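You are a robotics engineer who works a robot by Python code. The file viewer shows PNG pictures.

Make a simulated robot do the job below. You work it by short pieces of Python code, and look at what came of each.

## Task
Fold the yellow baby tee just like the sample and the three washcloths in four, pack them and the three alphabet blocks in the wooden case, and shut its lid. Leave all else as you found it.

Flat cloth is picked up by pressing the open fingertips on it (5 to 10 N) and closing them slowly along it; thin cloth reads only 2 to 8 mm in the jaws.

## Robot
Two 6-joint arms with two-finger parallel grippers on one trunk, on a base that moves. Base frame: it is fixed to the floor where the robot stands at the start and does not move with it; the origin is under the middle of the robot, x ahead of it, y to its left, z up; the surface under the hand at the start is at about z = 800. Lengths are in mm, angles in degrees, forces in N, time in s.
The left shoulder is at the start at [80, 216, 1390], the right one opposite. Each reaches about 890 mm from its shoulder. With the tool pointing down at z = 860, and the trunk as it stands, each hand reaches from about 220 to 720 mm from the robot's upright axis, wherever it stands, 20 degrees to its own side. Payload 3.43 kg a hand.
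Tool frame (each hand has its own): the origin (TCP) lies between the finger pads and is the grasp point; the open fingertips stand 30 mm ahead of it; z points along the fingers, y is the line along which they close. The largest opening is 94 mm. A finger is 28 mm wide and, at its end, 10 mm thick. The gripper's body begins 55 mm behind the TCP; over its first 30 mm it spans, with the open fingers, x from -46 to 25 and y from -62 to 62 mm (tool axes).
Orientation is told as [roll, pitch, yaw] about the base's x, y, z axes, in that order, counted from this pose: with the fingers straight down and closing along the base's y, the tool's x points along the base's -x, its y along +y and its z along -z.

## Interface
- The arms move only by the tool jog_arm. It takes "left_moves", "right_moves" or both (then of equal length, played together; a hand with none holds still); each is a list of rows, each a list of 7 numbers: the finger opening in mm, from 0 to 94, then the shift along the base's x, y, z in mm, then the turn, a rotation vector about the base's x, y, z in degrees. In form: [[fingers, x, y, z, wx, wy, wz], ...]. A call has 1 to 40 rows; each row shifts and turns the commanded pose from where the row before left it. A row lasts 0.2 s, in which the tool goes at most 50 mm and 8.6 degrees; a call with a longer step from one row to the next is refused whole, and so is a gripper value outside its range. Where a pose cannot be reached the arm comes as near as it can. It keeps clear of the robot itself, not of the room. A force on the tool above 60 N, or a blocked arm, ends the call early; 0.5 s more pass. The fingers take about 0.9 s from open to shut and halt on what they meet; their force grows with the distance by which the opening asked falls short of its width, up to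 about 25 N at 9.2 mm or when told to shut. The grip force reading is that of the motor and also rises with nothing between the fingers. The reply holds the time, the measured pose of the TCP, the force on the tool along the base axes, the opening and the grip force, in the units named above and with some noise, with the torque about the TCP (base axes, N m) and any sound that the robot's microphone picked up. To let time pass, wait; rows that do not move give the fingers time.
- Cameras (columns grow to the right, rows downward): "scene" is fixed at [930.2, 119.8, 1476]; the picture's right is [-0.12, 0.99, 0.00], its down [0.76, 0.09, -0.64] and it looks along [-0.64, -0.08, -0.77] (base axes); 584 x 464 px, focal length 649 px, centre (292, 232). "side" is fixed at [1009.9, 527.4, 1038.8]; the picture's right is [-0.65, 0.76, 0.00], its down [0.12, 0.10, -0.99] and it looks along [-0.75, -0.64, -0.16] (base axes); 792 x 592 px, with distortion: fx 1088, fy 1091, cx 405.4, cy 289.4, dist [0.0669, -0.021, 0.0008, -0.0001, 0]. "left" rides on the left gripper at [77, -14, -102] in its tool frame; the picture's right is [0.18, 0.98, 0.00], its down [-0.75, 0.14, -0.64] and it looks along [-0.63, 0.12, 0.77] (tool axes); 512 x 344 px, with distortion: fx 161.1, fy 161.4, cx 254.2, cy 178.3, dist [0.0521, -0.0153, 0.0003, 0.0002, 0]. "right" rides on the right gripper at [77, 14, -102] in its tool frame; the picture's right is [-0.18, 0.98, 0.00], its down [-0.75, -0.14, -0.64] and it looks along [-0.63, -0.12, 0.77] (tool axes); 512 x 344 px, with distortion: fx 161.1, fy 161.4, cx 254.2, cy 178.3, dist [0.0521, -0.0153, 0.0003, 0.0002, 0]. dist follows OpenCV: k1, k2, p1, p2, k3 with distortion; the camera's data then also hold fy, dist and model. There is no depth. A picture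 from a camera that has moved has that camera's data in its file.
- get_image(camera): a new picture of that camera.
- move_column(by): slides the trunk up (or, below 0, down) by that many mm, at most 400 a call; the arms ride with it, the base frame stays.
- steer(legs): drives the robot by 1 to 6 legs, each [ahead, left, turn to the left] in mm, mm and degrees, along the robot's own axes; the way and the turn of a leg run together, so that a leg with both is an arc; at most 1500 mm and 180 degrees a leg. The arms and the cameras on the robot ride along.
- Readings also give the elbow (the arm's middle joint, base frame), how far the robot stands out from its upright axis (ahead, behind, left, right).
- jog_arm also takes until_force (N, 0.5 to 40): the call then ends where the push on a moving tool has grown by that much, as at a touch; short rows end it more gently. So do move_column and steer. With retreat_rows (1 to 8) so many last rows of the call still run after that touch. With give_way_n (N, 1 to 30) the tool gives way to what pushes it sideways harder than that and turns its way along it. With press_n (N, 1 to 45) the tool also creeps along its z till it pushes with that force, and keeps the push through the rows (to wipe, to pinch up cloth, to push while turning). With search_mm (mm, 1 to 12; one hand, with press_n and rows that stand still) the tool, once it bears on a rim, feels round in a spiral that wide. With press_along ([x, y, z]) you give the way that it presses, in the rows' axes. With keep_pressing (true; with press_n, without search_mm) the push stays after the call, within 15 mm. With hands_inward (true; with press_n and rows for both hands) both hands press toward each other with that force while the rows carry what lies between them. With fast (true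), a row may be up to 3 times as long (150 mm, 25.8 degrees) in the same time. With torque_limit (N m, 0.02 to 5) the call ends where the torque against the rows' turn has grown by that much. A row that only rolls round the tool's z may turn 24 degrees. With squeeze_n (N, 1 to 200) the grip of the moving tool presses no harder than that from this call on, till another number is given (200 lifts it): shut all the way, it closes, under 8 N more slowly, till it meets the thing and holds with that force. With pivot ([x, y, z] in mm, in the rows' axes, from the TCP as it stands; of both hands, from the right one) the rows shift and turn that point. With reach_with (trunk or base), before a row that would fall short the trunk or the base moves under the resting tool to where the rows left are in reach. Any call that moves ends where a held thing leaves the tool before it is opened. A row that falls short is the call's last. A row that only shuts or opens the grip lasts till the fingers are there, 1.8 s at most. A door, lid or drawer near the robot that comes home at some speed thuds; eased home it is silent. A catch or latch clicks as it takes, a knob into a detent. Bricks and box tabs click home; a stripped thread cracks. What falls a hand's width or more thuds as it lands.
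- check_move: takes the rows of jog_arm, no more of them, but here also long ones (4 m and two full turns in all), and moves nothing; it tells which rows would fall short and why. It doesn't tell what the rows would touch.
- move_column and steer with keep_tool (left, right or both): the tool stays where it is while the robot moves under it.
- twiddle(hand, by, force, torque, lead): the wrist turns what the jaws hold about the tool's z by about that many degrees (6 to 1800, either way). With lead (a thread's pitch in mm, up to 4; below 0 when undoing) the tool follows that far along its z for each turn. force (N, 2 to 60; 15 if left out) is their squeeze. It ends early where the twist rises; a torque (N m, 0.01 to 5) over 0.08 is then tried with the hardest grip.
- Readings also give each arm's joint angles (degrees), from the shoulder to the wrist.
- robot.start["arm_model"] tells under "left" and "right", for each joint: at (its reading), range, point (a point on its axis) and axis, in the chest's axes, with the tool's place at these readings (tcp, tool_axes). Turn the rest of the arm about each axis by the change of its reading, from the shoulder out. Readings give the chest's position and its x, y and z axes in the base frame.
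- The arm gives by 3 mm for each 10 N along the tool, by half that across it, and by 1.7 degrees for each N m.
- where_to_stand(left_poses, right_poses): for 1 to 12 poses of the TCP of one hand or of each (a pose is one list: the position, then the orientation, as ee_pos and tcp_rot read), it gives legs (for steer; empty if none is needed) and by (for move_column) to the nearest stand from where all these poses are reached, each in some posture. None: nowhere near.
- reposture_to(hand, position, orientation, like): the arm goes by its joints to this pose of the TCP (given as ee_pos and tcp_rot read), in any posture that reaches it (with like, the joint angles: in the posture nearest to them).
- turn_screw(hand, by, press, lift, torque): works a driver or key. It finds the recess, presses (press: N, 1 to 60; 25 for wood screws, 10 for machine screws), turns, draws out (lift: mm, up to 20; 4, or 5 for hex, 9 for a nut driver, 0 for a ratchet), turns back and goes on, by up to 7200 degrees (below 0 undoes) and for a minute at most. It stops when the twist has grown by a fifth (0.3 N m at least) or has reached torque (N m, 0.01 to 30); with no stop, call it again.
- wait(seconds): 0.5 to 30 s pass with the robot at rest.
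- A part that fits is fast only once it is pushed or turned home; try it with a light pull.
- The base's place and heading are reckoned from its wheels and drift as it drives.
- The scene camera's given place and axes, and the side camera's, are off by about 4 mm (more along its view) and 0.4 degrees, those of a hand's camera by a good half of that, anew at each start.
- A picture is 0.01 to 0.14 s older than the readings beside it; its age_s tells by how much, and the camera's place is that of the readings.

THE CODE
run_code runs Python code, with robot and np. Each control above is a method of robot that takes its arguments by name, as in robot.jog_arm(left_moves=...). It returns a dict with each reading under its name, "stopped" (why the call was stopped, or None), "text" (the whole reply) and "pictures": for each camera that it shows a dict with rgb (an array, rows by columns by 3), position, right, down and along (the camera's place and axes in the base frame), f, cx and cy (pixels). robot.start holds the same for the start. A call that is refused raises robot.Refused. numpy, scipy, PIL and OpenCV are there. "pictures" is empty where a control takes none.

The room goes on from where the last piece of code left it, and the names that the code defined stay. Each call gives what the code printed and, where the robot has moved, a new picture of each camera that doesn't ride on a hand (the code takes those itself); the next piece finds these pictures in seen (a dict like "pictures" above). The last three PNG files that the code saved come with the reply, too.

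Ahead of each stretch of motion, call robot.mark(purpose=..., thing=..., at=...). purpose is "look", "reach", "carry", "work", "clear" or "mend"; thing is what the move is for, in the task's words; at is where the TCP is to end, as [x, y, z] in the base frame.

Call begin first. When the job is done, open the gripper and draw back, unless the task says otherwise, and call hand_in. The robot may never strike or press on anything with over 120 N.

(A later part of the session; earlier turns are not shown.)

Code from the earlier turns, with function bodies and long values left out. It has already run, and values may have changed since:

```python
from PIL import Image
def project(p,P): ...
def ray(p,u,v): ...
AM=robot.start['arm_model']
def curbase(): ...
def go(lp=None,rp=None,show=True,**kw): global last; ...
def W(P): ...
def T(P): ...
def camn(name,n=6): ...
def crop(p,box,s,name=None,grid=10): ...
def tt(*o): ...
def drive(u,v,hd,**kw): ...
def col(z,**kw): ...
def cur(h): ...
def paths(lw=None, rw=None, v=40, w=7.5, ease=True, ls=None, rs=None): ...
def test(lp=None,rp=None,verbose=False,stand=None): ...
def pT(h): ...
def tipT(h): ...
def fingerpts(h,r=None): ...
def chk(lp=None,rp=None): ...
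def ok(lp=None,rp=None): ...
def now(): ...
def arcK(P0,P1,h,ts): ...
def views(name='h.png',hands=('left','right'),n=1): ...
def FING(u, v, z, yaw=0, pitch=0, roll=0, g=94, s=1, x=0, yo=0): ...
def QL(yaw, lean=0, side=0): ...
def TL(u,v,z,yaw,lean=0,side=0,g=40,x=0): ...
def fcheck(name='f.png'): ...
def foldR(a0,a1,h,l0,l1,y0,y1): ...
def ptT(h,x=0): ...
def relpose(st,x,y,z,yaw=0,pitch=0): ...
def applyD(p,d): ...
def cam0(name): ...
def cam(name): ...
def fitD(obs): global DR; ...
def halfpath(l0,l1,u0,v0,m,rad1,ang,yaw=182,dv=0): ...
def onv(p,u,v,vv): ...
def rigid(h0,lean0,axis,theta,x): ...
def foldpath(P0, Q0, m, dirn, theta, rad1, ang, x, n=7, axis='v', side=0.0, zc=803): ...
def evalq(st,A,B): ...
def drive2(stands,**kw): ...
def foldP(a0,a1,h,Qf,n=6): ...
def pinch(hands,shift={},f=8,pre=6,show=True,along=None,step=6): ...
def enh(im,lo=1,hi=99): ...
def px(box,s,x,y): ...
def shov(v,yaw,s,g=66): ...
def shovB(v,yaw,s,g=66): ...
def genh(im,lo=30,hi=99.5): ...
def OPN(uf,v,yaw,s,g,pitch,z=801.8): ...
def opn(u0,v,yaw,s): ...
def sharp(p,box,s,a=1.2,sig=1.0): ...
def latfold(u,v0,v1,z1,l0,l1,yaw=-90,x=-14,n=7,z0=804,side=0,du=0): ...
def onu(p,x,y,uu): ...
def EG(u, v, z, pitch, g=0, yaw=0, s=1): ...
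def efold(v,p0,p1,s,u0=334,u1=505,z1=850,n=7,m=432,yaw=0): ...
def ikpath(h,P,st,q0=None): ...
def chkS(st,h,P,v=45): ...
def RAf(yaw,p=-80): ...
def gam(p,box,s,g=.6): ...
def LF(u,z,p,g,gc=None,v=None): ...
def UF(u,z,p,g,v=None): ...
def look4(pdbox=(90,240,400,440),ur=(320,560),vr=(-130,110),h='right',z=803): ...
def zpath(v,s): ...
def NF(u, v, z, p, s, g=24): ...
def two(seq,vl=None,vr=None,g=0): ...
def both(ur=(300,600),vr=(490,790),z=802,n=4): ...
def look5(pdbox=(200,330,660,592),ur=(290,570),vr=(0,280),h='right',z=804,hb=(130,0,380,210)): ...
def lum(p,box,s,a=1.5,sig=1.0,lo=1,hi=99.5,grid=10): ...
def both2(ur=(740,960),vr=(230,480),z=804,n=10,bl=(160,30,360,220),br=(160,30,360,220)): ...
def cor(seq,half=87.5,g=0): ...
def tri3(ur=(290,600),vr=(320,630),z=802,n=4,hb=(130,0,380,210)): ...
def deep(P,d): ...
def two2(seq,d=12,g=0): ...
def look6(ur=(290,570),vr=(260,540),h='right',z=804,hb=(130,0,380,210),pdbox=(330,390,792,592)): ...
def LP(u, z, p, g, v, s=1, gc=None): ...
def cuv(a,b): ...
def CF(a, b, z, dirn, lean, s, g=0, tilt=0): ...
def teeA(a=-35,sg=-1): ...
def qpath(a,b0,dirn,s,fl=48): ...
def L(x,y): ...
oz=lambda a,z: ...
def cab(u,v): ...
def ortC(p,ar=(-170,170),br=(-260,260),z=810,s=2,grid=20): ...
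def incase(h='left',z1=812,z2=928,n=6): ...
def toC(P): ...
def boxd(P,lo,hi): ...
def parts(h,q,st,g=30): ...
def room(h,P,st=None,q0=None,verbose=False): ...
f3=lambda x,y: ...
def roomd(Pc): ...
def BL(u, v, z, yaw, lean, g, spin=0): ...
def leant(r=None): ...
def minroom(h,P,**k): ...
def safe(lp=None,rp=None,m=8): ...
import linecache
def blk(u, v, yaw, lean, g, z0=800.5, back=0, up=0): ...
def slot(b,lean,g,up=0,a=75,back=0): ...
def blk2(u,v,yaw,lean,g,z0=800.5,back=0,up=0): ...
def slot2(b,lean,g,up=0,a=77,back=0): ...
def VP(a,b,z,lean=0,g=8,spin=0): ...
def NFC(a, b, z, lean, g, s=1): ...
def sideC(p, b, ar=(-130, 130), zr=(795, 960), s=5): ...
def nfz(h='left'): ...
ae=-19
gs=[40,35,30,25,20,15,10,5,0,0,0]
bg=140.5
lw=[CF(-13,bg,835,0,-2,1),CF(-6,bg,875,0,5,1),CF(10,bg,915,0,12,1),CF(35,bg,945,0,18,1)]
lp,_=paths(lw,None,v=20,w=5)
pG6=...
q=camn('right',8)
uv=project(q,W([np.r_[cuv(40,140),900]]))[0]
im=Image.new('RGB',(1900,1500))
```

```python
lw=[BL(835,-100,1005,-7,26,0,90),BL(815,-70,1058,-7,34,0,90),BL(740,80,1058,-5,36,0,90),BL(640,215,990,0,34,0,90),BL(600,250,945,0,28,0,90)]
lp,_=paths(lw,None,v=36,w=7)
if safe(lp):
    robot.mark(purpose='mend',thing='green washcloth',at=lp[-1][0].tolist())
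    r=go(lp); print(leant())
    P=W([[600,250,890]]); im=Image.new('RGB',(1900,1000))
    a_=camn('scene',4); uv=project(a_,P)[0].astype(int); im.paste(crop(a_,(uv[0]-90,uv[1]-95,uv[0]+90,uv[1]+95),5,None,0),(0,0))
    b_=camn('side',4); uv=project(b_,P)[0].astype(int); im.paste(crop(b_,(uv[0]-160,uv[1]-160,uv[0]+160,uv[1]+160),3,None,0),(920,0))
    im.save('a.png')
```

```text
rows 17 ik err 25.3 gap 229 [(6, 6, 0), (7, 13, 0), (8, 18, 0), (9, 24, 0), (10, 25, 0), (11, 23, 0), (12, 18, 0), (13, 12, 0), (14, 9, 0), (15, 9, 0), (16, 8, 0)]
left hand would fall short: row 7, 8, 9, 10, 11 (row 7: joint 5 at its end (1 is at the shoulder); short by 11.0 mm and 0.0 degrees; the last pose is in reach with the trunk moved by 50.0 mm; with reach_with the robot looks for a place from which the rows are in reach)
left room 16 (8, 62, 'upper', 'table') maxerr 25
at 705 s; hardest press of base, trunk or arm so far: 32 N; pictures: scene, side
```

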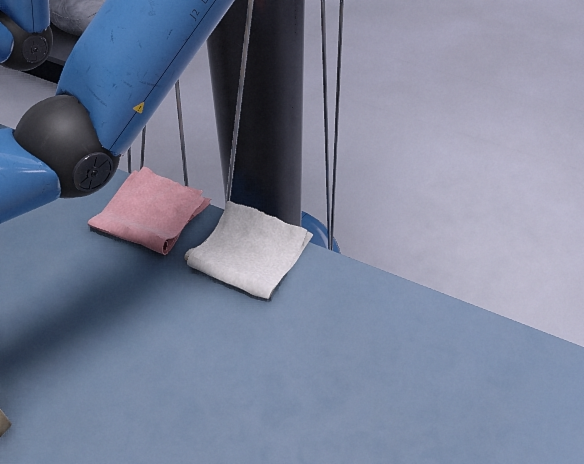

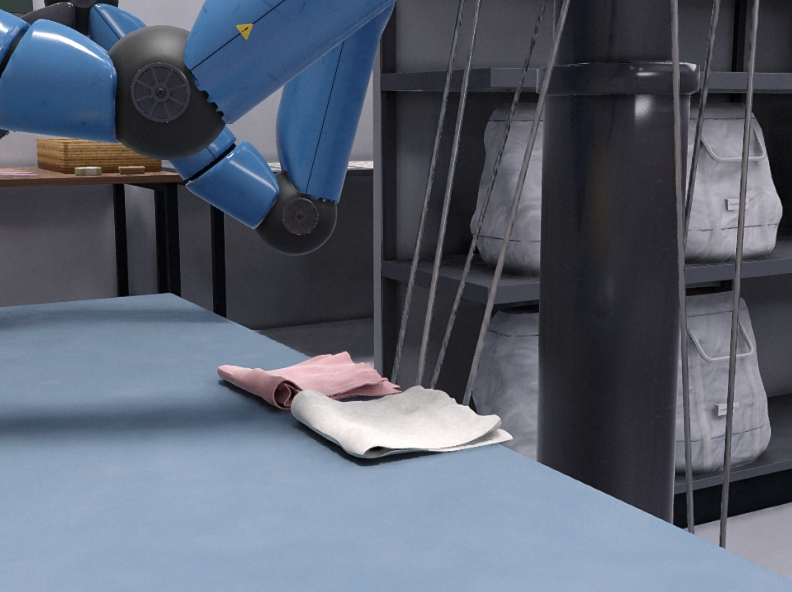

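```python
robot.mark(purpose='mend',thing='green washcloth',at=W([615,190,1090]).tolist())
col(1398); drive(-105,100,0); print(leant(),tipT('left'),tipT('right'))
def see2(P,name='a.png',hs=90,hd=160):
    P=W([P]); im=Image.new('RGB',(1900,1000))
    a_=camn('scene',4); uv=project(a_,P)[0].astype(int); im.paste(crop(a_,(uv[0]-hs,uv[1]-hs,uv[0]+hs,uv[1]+hs),int(450/hs),None,0),(0,0))
    b_=camn('side',4); uv=project(b_,P)[0].astype(int); im.paste(crop(b_,(uv[0]-hd,uv[1]-hd,uv[0]+hd,uv[1]+hd),int(480/hd),None,0),(920,0))
    im.save(name); return a_,b_
see2(tipT('left')-[0,0,55],hs=112)
```

```text
t 706.6 stopped None base [100.7, -108.1, -29.5] chest [103.4, -110.3, 1397.7]
  left [767.9, -380.6, 1087.5] [-17.8, 0.0, 63.7] F [0.4, 0.1, -0.2] w 9.9 gf 12.7 q [-12.6, 45.3, 0.0, 72.1, -4.9, -100.2, 104.2]
  right [437.7, -586.8, 1129.0] [-45.7, -3.8, 58.6] F [0.8, 1.1, 0.8] w 55.5 gf 0.0 q [7.4, 6.7, 0.0, 135.9, 6.6, -97.1, -90.4]
t 709.7 stopped None base [-60.3, 124.6, -19.7] chest [-61.4, 129.0, 1397.7]
  left [639.3, -25.6, 1088.8] [-17.9, 0.1, 73.5] F [-0.6, 0.1, -0.3] w 9.9 gf 12.9 q [-12.6, 45.4, 0.0, 72.0, -4.8, -100.3, 104.3]
  right [349.0, -284.2, 1130.1] [-45.8, -3.7, 68.4] F [-0.3, 0.3, 2.5] w 55.5 gf 0.0 q [7.4, 6.8, 0.0, 136.0, 6.6, -97.2, -90.4]
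stand [-98.  97.] -0.2
[] [ 620.4  189.7 1060.3] [ 445.4 -150.8 1109.2]
at 714 s; hardest press of base, trunk or arm so far: 32 N; pictures: scene, side, a.png
```

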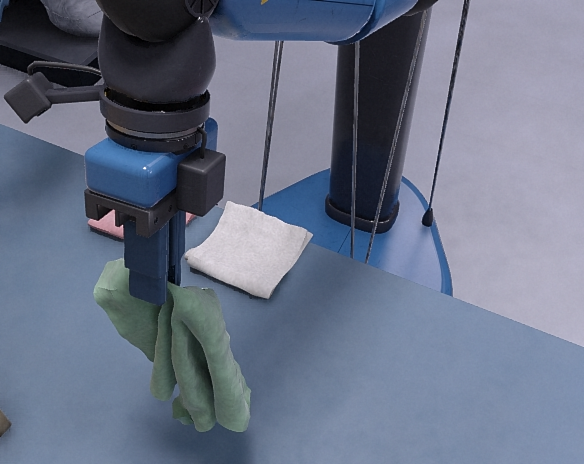

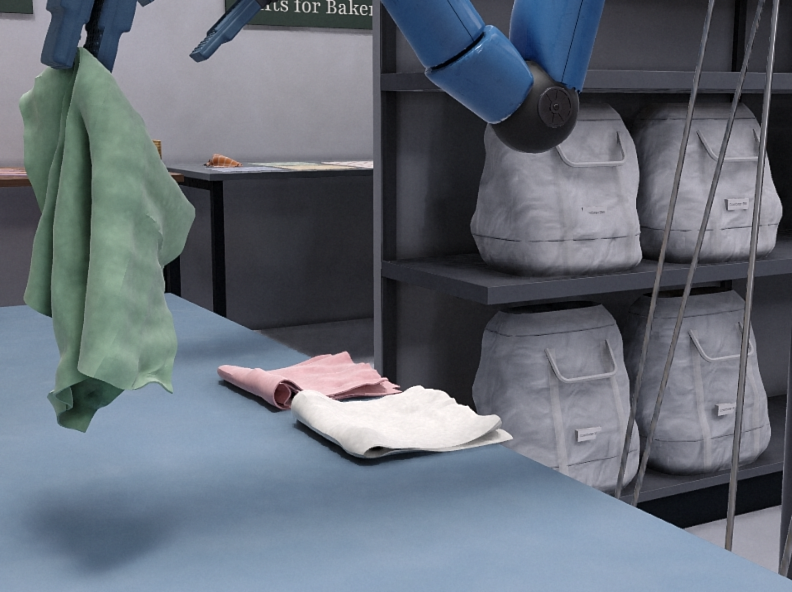

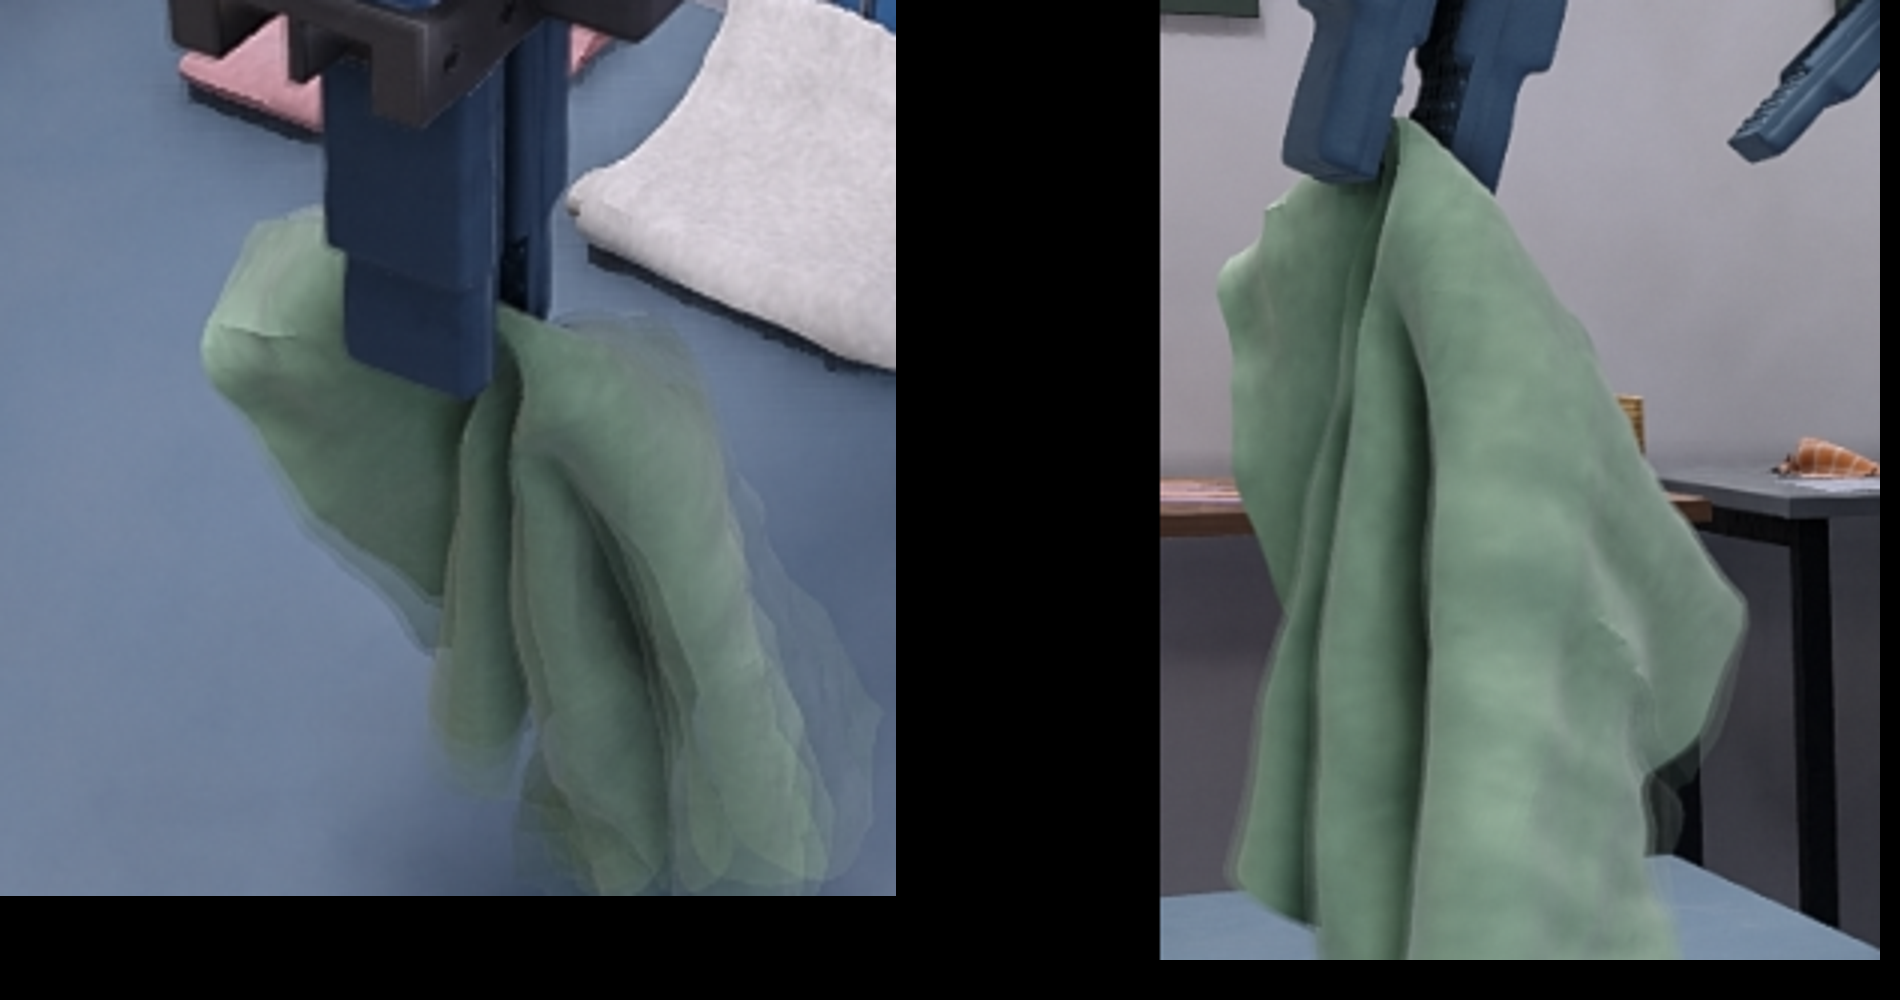

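```python
print(now())
print(CF.__code__.co_filename, two.__code__.co_filename)
import types
fs=[(v.__code__.co_filename,v.__code__.co_firstlineno,k) for k,v in globals().items() if isinstance(v,types.FunctionType) and v.__globals__ is globals()]
print(len(fs)); print([k for _,_,k in fs])
```

```text
UTC 05 12:12
None
code207 code152
130
['save', 'L', 'cam', 'project', 'ray', 'onz', 'tri', 'ortho', 'RM', 'sync', 'brief', 'rows_from', 'line', 'fk', 'ik', 'curbase', 'ok', 'go', 'chk', 'W', 'T', 'camn', 'ortT', 'crop', 't3', 'o3', 'tt', 'plane', 'QT', 'standW', 'emul', 'segd', 'caps', 'gap', 'evalp', 'PT', 'flap', 'drive', 'col', 'cur', 'dense', 'paths', 'test', 'pT', 'TIP', 'tipT', 'fingerpts', 'overlay', 'now', 'arcK', 'pinch', 'views', 'FING', 'QL', 'TL', 'fcheck', 'foldR', 'ptT', 'halfpath', 'relpose', 'applyD', 'cam0', 'fitD', 'onv', 'rigid', 'foldpath', 'evalq', 'drive2', 'foldP', 'fn', 'enh', 'px', 'shov', 'shovB', 'genh', 'OPN', 'opn', 'sharp', 'latfold', 'onu', 'EG', 'efold', 'ikpath', 'chkS', 'RAf', 'gam', 'LF', 'UF', 'look4', 'zpath', 'NF', 'f', 'two', 'both', 'look5', 'lum', 'both2', 'cor', 'tri3', 'deep', 'two2', 'look6', 'LP', 'cuv', 'CF', 'teeA', 'qpath', 'f3', 'oz', 'cab', 'ortC', 'incase', 'toC', 'boxd', 'roomd', 'parts', 'room', 'BL', 'leant', 'minroom', 'safe', 'blk', 'slot', 'blk2', 'slot2', 'VP', 'NFC', 'sideC', 'nfz', 'see2']
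at 714 s; hardest press of base, trunk or arm so far: 32 N; pictures: none, as the robot has not moved
```

```python
import re
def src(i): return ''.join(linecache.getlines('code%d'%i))
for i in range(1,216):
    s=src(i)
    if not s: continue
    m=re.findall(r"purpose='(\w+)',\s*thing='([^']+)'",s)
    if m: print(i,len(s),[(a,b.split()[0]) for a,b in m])
```

```text
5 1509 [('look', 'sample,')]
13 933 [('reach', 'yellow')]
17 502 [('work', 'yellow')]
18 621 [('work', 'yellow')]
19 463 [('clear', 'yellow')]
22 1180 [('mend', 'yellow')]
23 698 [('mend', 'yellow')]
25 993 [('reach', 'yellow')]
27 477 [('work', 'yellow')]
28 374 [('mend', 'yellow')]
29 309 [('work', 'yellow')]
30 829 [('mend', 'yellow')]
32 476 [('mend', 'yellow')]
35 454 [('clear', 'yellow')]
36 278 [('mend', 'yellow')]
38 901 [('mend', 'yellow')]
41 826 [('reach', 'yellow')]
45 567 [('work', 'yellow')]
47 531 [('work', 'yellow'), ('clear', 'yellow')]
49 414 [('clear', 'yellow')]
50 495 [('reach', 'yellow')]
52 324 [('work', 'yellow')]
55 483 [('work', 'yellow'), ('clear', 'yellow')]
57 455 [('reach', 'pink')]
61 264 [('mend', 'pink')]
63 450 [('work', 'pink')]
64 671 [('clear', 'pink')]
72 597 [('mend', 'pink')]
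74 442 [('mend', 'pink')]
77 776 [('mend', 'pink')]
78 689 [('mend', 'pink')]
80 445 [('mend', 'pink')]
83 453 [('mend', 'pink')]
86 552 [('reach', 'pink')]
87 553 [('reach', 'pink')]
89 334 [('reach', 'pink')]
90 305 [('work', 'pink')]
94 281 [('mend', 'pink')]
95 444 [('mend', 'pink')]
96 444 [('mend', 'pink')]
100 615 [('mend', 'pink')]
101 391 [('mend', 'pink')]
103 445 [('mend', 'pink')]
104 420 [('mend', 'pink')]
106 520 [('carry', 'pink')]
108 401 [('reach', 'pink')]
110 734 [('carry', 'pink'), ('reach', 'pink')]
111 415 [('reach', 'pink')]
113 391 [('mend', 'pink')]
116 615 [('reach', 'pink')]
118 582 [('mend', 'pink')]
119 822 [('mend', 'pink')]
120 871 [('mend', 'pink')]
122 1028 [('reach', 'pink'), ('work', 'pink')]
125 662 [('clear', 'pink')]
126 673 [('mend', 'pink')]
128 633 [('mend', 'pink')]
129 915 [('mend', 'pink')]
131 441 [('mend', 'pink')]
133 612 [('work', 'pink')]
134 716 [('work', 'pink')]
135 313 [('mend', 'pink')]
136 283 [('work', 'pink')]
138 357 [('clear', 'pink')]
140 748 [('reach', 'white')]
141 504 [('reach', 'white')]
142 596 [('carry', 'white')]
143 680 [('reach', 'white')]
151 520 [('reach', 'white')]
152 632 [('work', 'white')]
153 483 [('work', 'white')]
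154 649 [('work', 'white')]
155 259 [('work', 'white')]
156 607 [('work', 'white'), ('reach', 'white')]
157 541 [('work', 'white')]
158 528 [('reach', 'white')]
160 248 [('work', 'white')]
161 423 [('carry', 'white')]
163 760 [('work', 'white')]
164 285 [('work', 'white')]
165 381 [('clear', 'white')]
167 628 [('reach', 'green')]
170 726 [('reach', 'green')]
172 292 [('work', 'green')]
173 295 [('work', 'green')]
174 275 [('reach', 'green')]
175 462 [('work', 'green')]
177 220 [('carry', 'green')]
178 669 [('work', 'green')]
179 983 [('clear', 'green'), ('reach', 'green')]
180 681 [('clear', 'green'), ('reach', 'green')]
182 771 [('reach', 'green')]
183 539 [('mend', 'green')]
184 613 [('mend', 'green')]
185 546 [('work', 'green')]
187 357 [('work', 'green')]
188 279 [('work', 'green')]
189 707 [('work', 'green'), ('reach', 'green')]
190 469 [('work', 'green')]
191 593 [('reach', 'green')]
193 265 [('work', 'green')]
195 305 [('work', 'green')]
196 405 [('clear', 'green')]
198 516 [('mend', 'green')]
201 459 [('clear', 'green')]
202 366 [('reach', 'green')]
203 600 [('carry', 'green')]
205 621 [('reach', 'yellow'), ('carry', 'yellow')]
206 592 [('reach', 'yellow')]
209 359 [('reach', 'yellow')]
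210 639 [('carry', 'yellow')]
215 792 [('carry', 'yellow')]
at 714 s; hardest press of base, trunk or arm so far: 32 N; pictures: none, as the robot has not moved
```

```python
ps=camn('scene',6); pd=camn('side',6); pr=camn('right',6); pl=camn('left',6)
im=Image.new('RGB',(1950,1500))
im.paste(crop(ps,(80,240,270,450),5,None,20),(0,0)); im.paste(crop(pd,(0,30,240,450),3,None,20),(970,0))
im.paste(Image.fromarray(pr['rgb']).resize((768,516),Image.BICUBIC).crop((0,0,768,440)),(0,1060))
im.save('a.png')
Image.fromarray(pl['rgb']).resize((1024,688),Image.BICUBIC).save('b.png')
```

```text
at 714 s; hardest press of base, trunk or arm so far: 32 N; pictures: a.png, b.png
```

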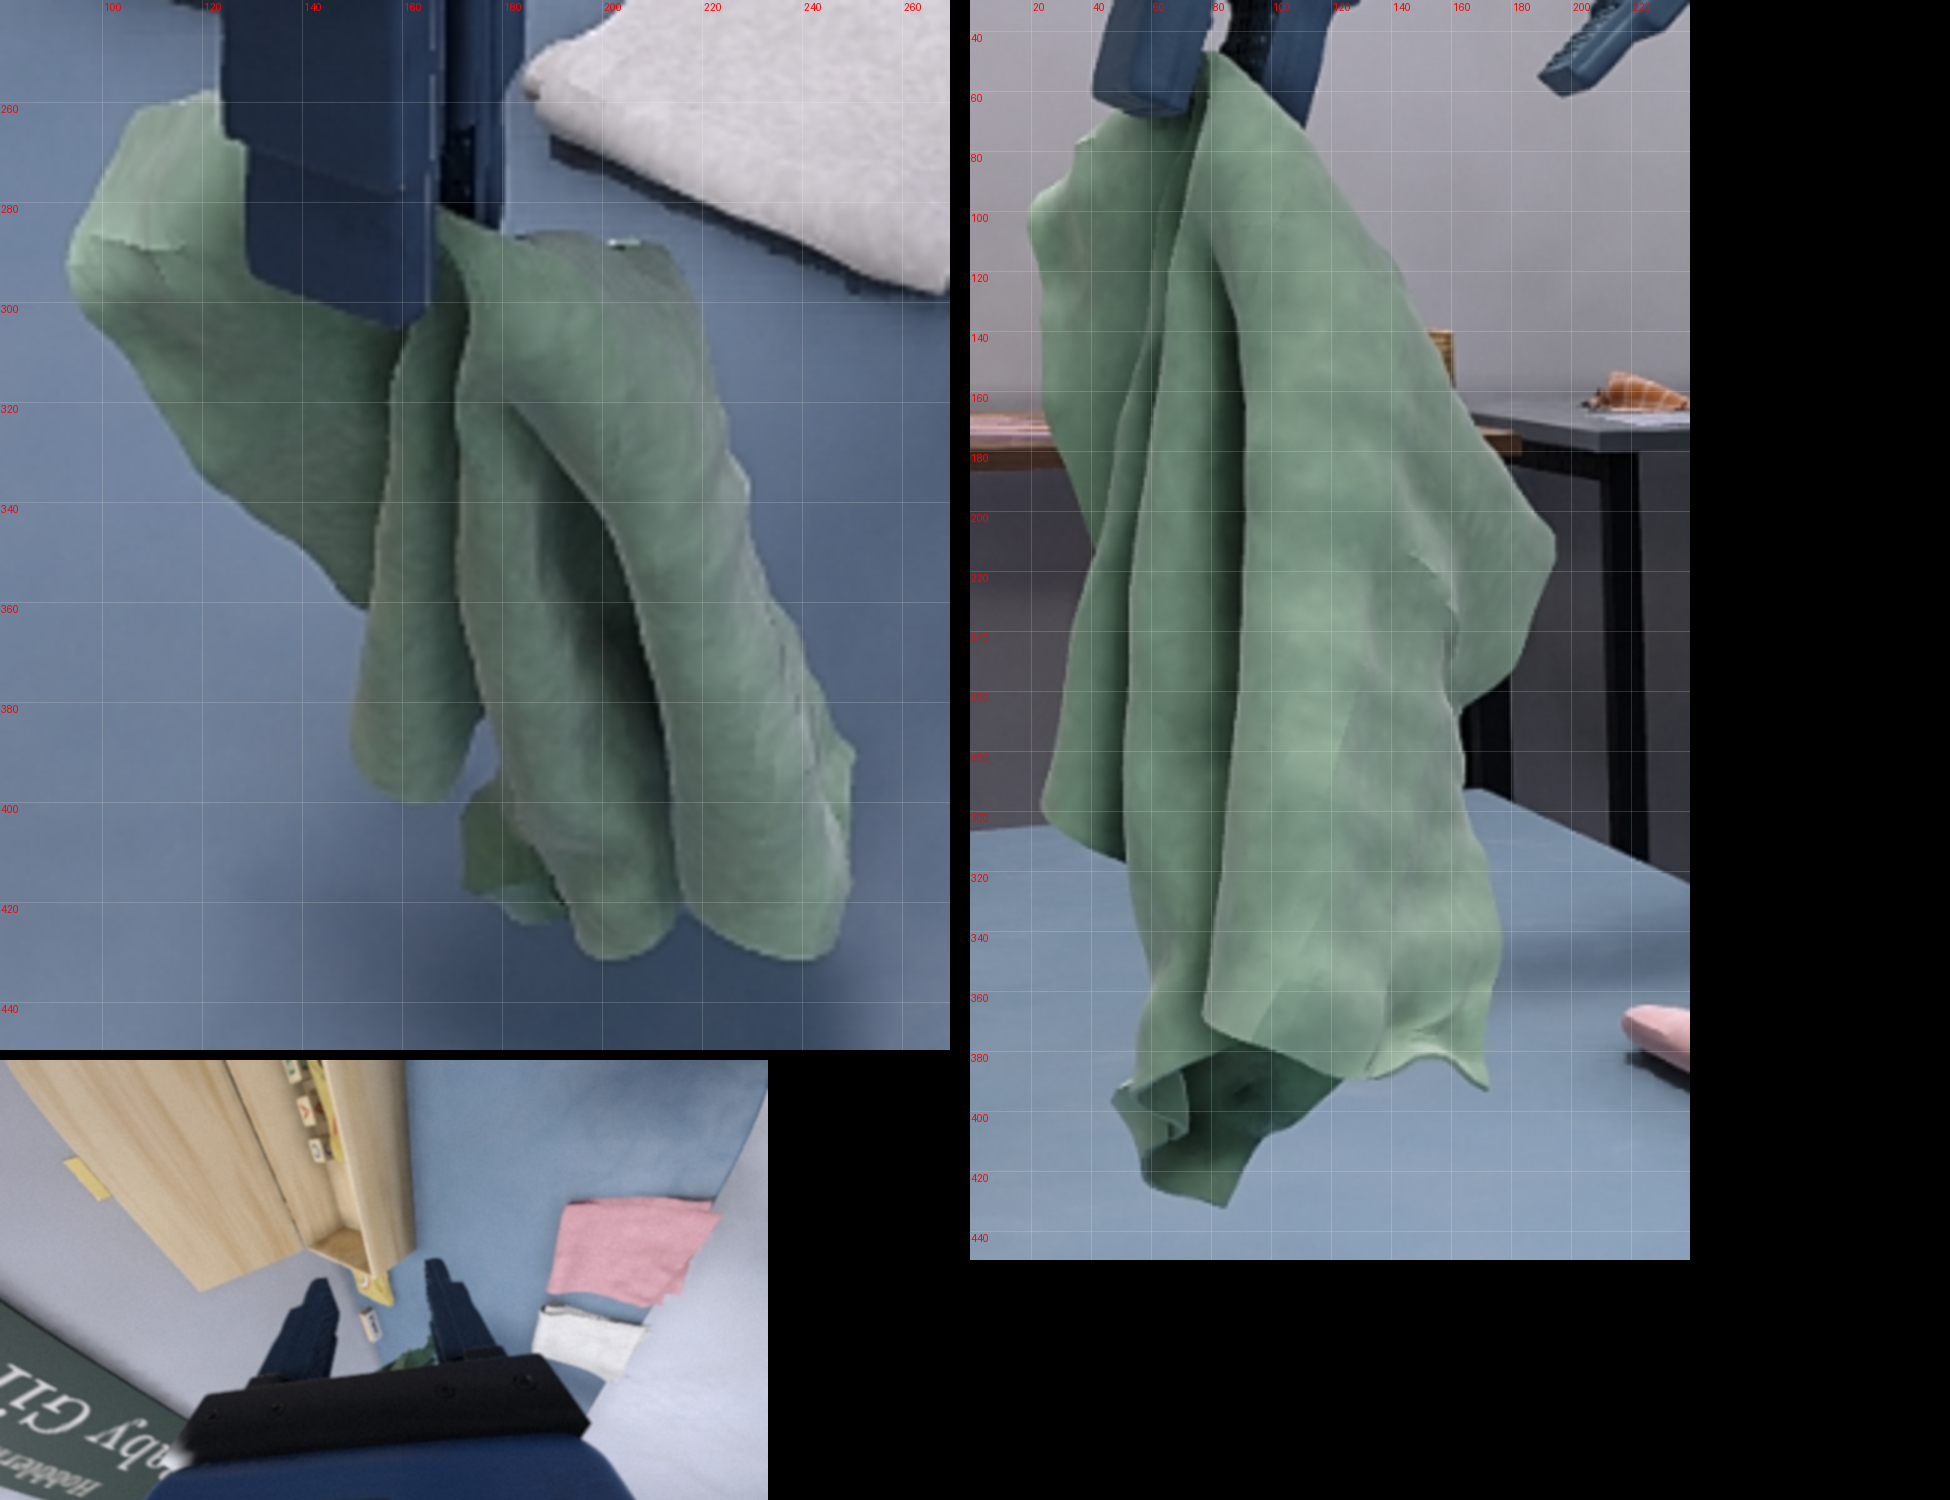

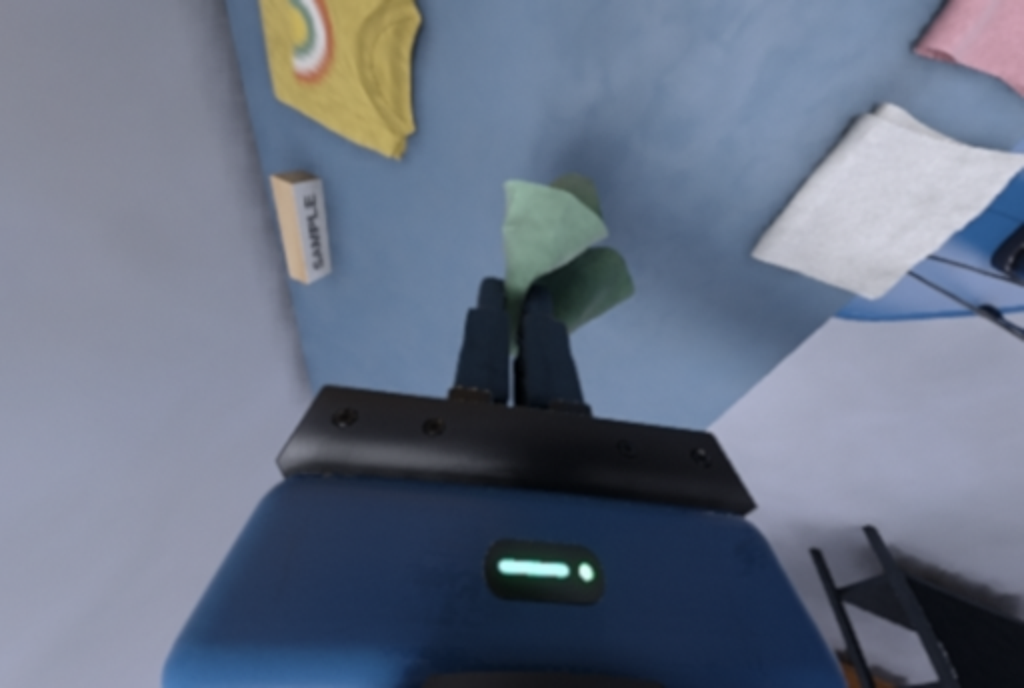

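```python
def epi(pa,x,y,pb,ts=range(520,760,20)):
    o,d=ray(pa,x,y); d=d/np.linalg.norm(d)
    for t in ts:
        X=o+d*t; print('  ',np.round(T(X)),np.round(project(pb,[X])[0],1))
for q in[(172,392),(85,431),(57,420),(47,397),(194,213),(24,298),(78,368)]:
    print(q); epi(pd,*q,ps,range(600,741,20))
F=np.vstack(fingerpts('left')); print(np.round(project(pd,F)),np.round(project(ps,F)))
```

```text
(172, 392)
   [600. 280. 891.] [264.3 402. ]
   [594. 262. 886.] [250.6 391.4]
   [588. 243. 881.] [237.4 381.2]
   [583. 225. 876.] [224.7 371.4]
   [577. 206. 871.] [212.5 361.9]
   [571. 188. 866.] [200.7 352.8]
   [565. 169. 861.] [189.4 344. ]
   [559. 151. 856.] [178.4 335.5]
(85, 431)
   [645. 272. 874.] [235.9 445.6]
   [640. 254. 869.] [221.5 435.4]
   [636. 235. 863.] [207.8 425.6]
   [631. 216. 858.] [194.5 416.1]
   [627. 198. 852.] [181.7 407. ]
   [623. 179. 847.] [169.3 398.2]
   [618. 160. 841.] [157.4 389.7]
   [614. 141. 836.] [145.9 381.5]
(57, 420)
   [657. 268. 881.] [224.3 452.6]
   [653. 249. 876.] [209.5 442.3]
   [649. 230. 870.] [195.3 432.4]
   [645. 211. 865.] [181.6 422.8]
   [641. 192. 860.] [168.4 413.6]
   [637. 173. 855.] [155.7 404.7]
   [633. 154. 849.] [143.4 396.1]
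   [630. 136. 844.] [131.6 387.8]
(47, 397)
   [661. 264. 893.] [217.7 449.3]
   [657. 245. 888.] [202.6 438.7]
   [653. 226. 883.] [188.  428.6]
   [649. 207. 878.] [174.  418.8]
   [645. 188. 873.] [160.5 409.4]
   [642. 169. 868.] [147.4 400.3]
   [638. 150. 863.] [134.9 391.5]
   [634. 131. 859.] [122.7 383. ]
(194, 213)
   [581. 269. 985.] [260.6 331.4]
   [575. 250. 983.] [245.4 318.7]
   [568. 232. 981.] [230.8 306.4]
   [562. 213. 979.] [216.7 294.5]
   [555. 194. 977.] [203.  283.1]
   [549. 175. 976.] [189.8 272. ]
   [542. 156. 974.] [177.1 261.4]
   [536. 138. 972.] [164.8 251. ]
(24, 298)
   [667. 252. 943.] [197.  426.9]
   [663. 233. 940.] [180.6 415.3]
   [660. 213. 937.] [164.7 404. ]
   [656. 194. 934.] [149.3 393.2]
   [653. 174. 931.] [134.5 382.8]
   [649. 155. 927.] [120.1 372.6]
   [645. 136. 924.] [106.2 362.9]
   [642. 116. 921.] [ 92.8 353.4]
(78, 368)
   [645. 264. 906.] [225.7 428.2]
   [640. 245. 902.] [210.6 417.3]
   [636. 226. 897.] [196.2 406.9]
   [632. 207. 893.] [182.2 396.8]
   [627. 188. 888.] [168.8 387.1]
   [623. 169. 884.] [155.8 377.7]
   [618. 150. 879.] [143.3 368.7]
   [614. 131. 875.] [131.2 359.9]
[[ 76.  75.]
 [ 93.  81.]
 [108.  80.]
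 [ 91.  74.]
 [ 59.  69.]
 [ 42.  63.]
 [ 56.  61.]
 [ 74.  68.]] [[133. 271.]
 [140. 265.]
 [170. 276.]
 [163. 283.]
 [126. 278.]
 [118. 285.]
 [149. 297.]
 [157. 290.]]
at 714 s; hardest press of base, trunk or arm so far: 32 N; pictures: none, as the robot has not moved
```

```python
lw=[BL(618,190,1100,0,20,0,90),BL(616,190,1145,0,23,0,90),BL(615,190,1188,0,26,0,90)]
rw=[BL(470,-60,1060,8,62,56,55),BL(490,80,1020,18,85,56,22),BL(505,195,1008,25,102,56,0)]
lp,rp=paths(lw,rw,v=36,w=8)
print(len(lp)); test(lp[-1:],rp[-1:],verbose=True)
if safe(lp,rp):
    robot.mark(purpose='mend',thing='green washcloth',at=rp[-1][0].tolist())
    go(lp,rp); print(leant())
def look3(P,hb=(150,40,370,230),h='right',hs=90,hd=130,n=4):
    Pw=W([P]); im=Image.new('RGB',(1900,1560)); out=[]
    a_=camn('scene',n); uv=project(a_,Pw)[0].astype(int); im.paste(crop(a_,(uv[0]-hs,uv[1]-hs*4//5,uv[0]+hs,uv[1]+hs*4//5),int(450/hs),None,20),(0,0))
    b_=camn('side',n); uv=project(b_,Pw)[0].astype(int); im.paste(crop(b_,(uv[0]-hd,uv[1]-hd*9//10,uv[0]+hd,uv[1]+hd*9//10),int(400/hd),None,20),(920,0))
    c_=camn(h,n+2); im.paste(crop(c_,hb,4,None,20),(0,740)); im.paste(Image.fromarray(c_['rgb']).resize((896,602),Image.BICUBIC),(980,740))
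    im.save('a.png'); return a_,b_,c_
```

```text
14
   0 [ -13.   50.    0.   86.   -6. -111.  100.] 0 [-34.   6.   0.  76.  23.  22. -24.] 0 145
rows 1 ik err 0.0 gap 145 []
rows 14 ik err 0.0 gap 144 []
left room 0 (0, 231, 'fing', 'front') maxerr 0
right room 13 (0, 75, 'cam', 'table') maxerr 0
t 718.1 stopped None base [-60.1, 124.4, -19.7] chest [-60.3, 127.9, 1397.7]
  left [631.9, -22.8, 1214.8] [-25.7, -0.2, 70.4] F [0.2, 1.3, -1.2] w 9.6 gf 11.9 q [-13.1, 50.3, 0.0, 86.2, -6.3, -111.4, 99.6]
  right [513.1, 11.6, 1001.3] [-179.9, -78.0, -174.4] F [-1.2, 1.5, 3.6] w 55.5 gf 0.1 q [-33.9, 6.0, 0.0, 75.8, -157.5, -22.0, 157.2]
[]
at 718 s; hardest press of base, trunk or arm so far: 32 N; pictures: scene, side
```

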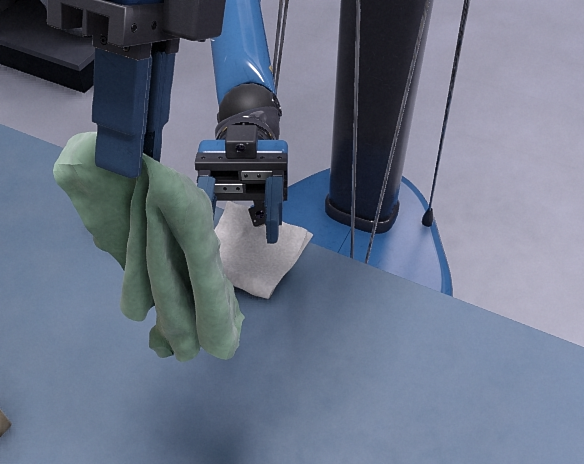

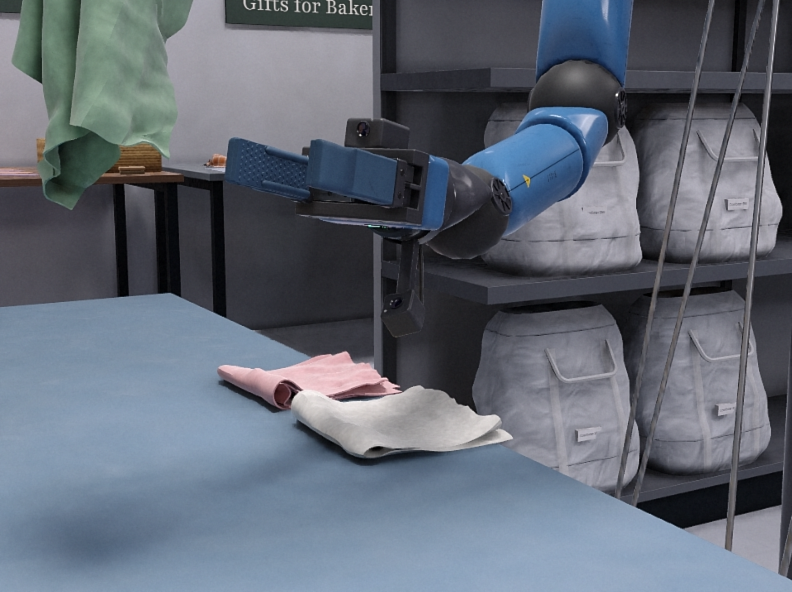

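```python
ps,pd,pr=look3([590,230,1020]); print(tipT('left'),tipT('right'))
```

```text
[ 615.  190. 1188.] [ 505.  195. 1008.]
at 720 s; hardest press of base, trunk or arm so far: 32 N; pictures: a.png
```

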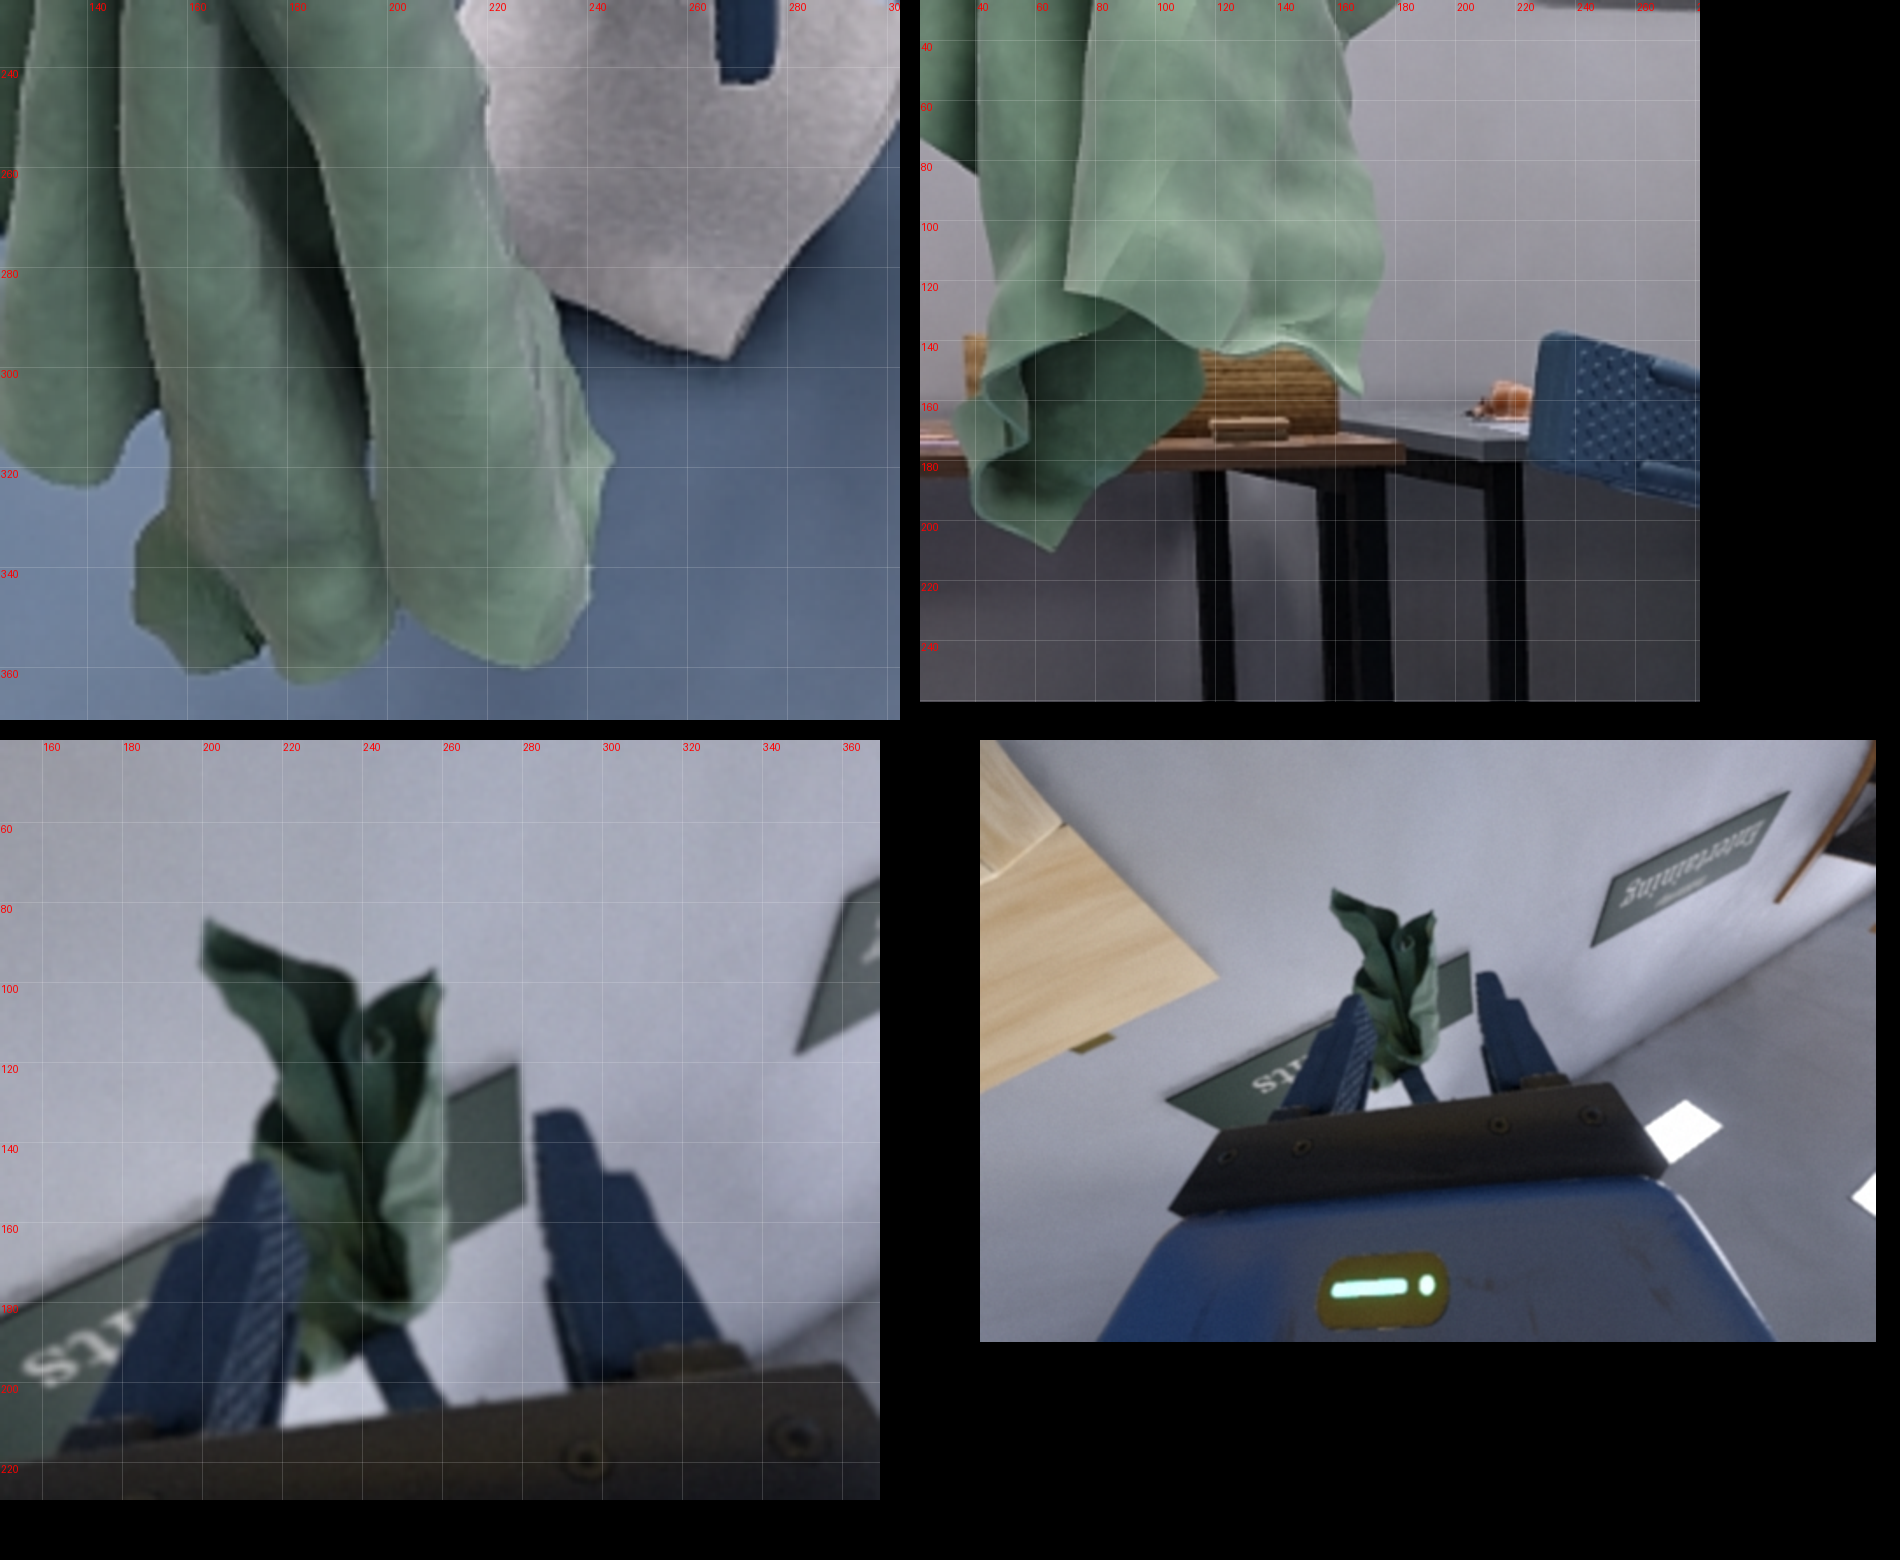

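```python
F=np.vstack(fingerpts('right')); print(np.round(project(pd,F)),np.round(project(ps,F)))
print('X',tt((pd,169,159),(pr,258.5,97)))
for q in[(169,135),(176,112),(173,88),(165,60)]:
    o,d=ray(pd,*q); d/=np.linalg.norm(d); print(q,[(np.round(T(o+d*t)).tolist(),np.round(project(pr,[o+d*t])[0]).tolist()) for t in(610,620,630,640)])
lum(pr,(215,75,285,175),12,a=1,grid=10).save('b.png')
print(AM['right']['range'])
```

```text
[[299. 185.]
 [312. 186.]
 [317. 140.]
 [305. 140.]
 [233. 182.]
 [221. 181.]
 [227. 138.]
 [238. 138.]] [[257. 239.]
 [267. 239.]
 [267. 216.]
 [256. 216.]
 [199. 238.]
 [189. 238.]
 [186. 214.]
 [197. 215.]]
X (array([ 588.,  246., 1009.]), [4.1, 4.1])
(169, 135) [([588.0, 254.0, 1026.0], [267.0, 110.0]), ([585.0, 244.0, 1026.0], [262.0, 113.0]), ([582.0, 235.0, 1025.0], [257.0, 117.0]), ([579.0, 225.0, 1025.0], [252.0, 121.0])]
(176, 112) [([584.0, 255.0, 1038.0], [270.0, 119.0]), ([581.0, 246.0, 1038.0], [265.0, 122.0]), ([578.0, 236.0, 1038.0], [261.0, 126.0]), ([575.0, 227.0, 1038.0], [256.0, 130.0])]
(173, 88) [([585.0, 255.0, 1051.0], [270.0, 126.0]), ([582.0, 245.0, 1051.0], [266.0, 130.0]), ([579.0, 236.0, 1051.0], [262.0, 134.0]), ([576.0, 226.0, 1051.0], [257.0, 137.0])]
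(165, 60) [([589.0, 254.0, 1065.0], [270.0, 133.0]), ([586.0, 245.0, 1066.0], [266.0, 137.0]), ([583.0, 235.0, 1066.0], [261.0, 141.0]), ([580.0, 226.0, 1066.0], [257.0, 144.0])]
[[-107.0, 107.0], [-66.0, 124.0], [0.0, 0.0], [2.0, 147.0], [-164.0, 164.0], [-115.0, 115.0], [-172.0, 172.0]]
at 720 s; hardest press of base, trunk or arm so far: 32 N; pictures: b.png
```

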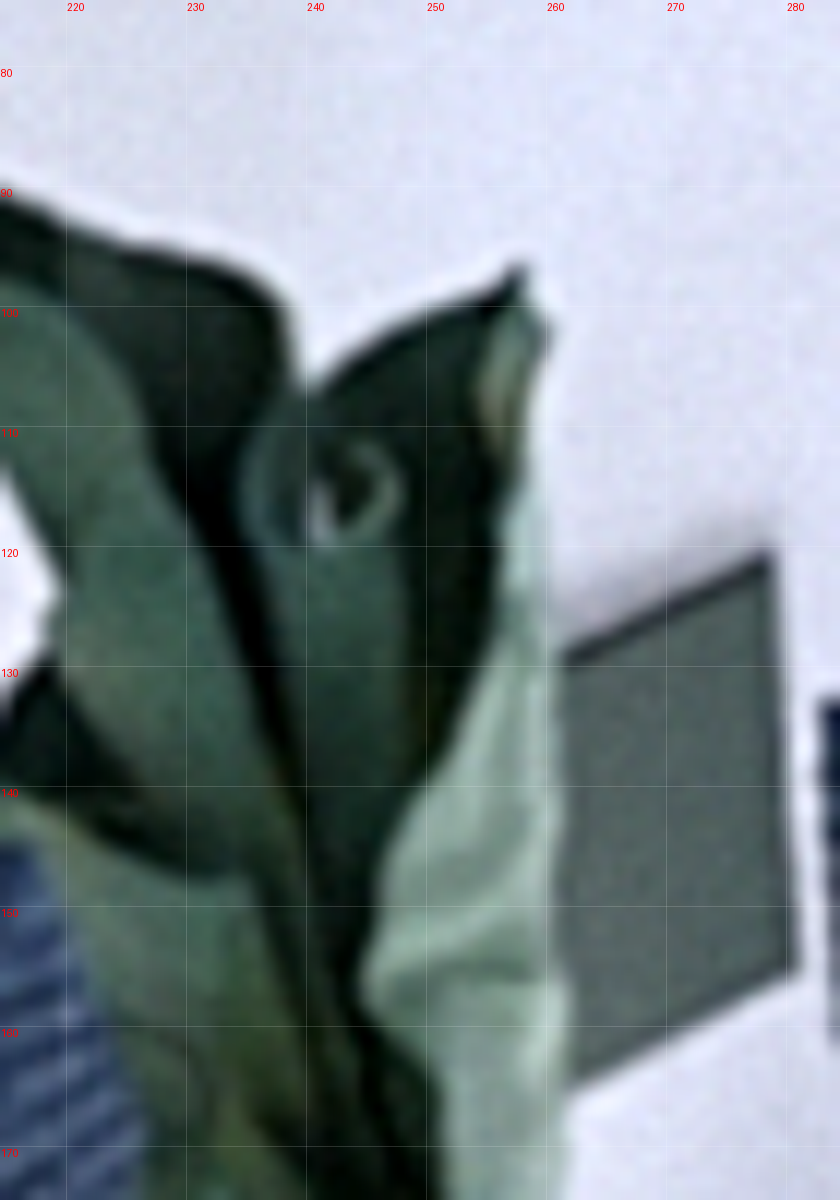

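```python
for yaw in(22,25,28,32):
    for ln in(96,102):
        P=[BL(540,210,1022,(25+yaw)/2,ln,50),BL(565,222,1032,yaw,ln,44),BL(591,235,1039,yaw,ln,40)]
        print(yaw,ln,ikpath('right',P,curbase()))
```

```text
22 96 ([0, 0, 0], [[-34, 10, 77, -129, -13, 129], [-34, 15, 73, -125, -15, 124], [-34, 20, 66, -129, -15, 129]])
22 102 ([0, 0, 0], [[-34, 12, 71, -152, -22, 152], [-34, 17, 66, -148, -23, 148], [-34, 22, 59, -151, -24, 151]])
25 96 ([0, 0, 0], [[-33, 10, 77, -136, -12, 136], [-33, 15, 73, -138, -11, 137], [-32, 20, 67, -142, -12, 142]])
25 102 ([0, 0, 0], [[-33, 12, 71, -158, -21, 157], [-33, 16, 66, -159, -21, 159], [-32, 22, 60, -161, -22, 161]])
28 96 ([0, 0, 0], [[-32, 10, 78, -146, -10, 146], [-31, 15, 73, -160, -9, 160], [-31, 20, 67, -164, -10, 163]])
28 102 ([0, 8, 10], [[-32, 12, 71, -164, -20, 164], [-32, 16, 67, -164, -19, 164], [-32, 21, 61, -164, -20, 164]])
32 96 ([0, 16, 18], [[-31, 10, 78, -163, -9, 163], [-31, 14, 75, -164, -6, 164], [-31, 19, 69, -164, -7, 164]])
32 102 ([9, 25, 27], [[-32, 11, 72, -164, -19, 164], [-32, 15, 70, -164, -16, 165], [-32, 20, 64, -164, -17, 165]])
at 720 s; hardest press of base, trunk or arm so far: 32 N; pictures: none, as the robot has not moved
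```

```python
rp=[BL(u,v,z,24,100,g) for u,v,z,g in[(522,203,1018,54),(545,212,1028,50),(567,221,1034,46),(584,228,1038,42),(592,232,1039,38),(593,232,1039,24),(593,232,1039,10),(593,232,1039,0),(593,232,1039,0)]]
if safe(None,rp):
    robot.mark(purpose='mend',thing='green washcloth',at=rp[-1][0].tolist())
    go(None,rp,squeeze_n=14); ps,pd,pr=look3([590,230,1020])
```

```text
rows 9 ik err 0.0 gap 126 []
right room 0 (0, 90, 'cam', 'table') maxerr 0
t 723.7 stopped None base [-60.1, 124.3, -19.7] chest [-60.5, 127.9, 1397.7]
  left [631.8, -23.0, 1214.7] [-25.7, -0.2, 70.4] F [-0.8, 0.8, -0.6] w 9.6 gf 12.7 q [-13.1, 50.3, 0.0, 86.2, -6.4, -111.3, 99.7]
  right [607.6, 16.9, 1033.2] [179.7, -80.0, -175.3] F [1.6, 1.0, 3.6] w 2.1 gf 15.1 q [-32.4, 21.1, 0.0, 61.9, -153.9, -18.8, 153.8]
at 724 s; hardest press of base, trunk or arm so far: 32 N; pictures: scene, side, a.png
```

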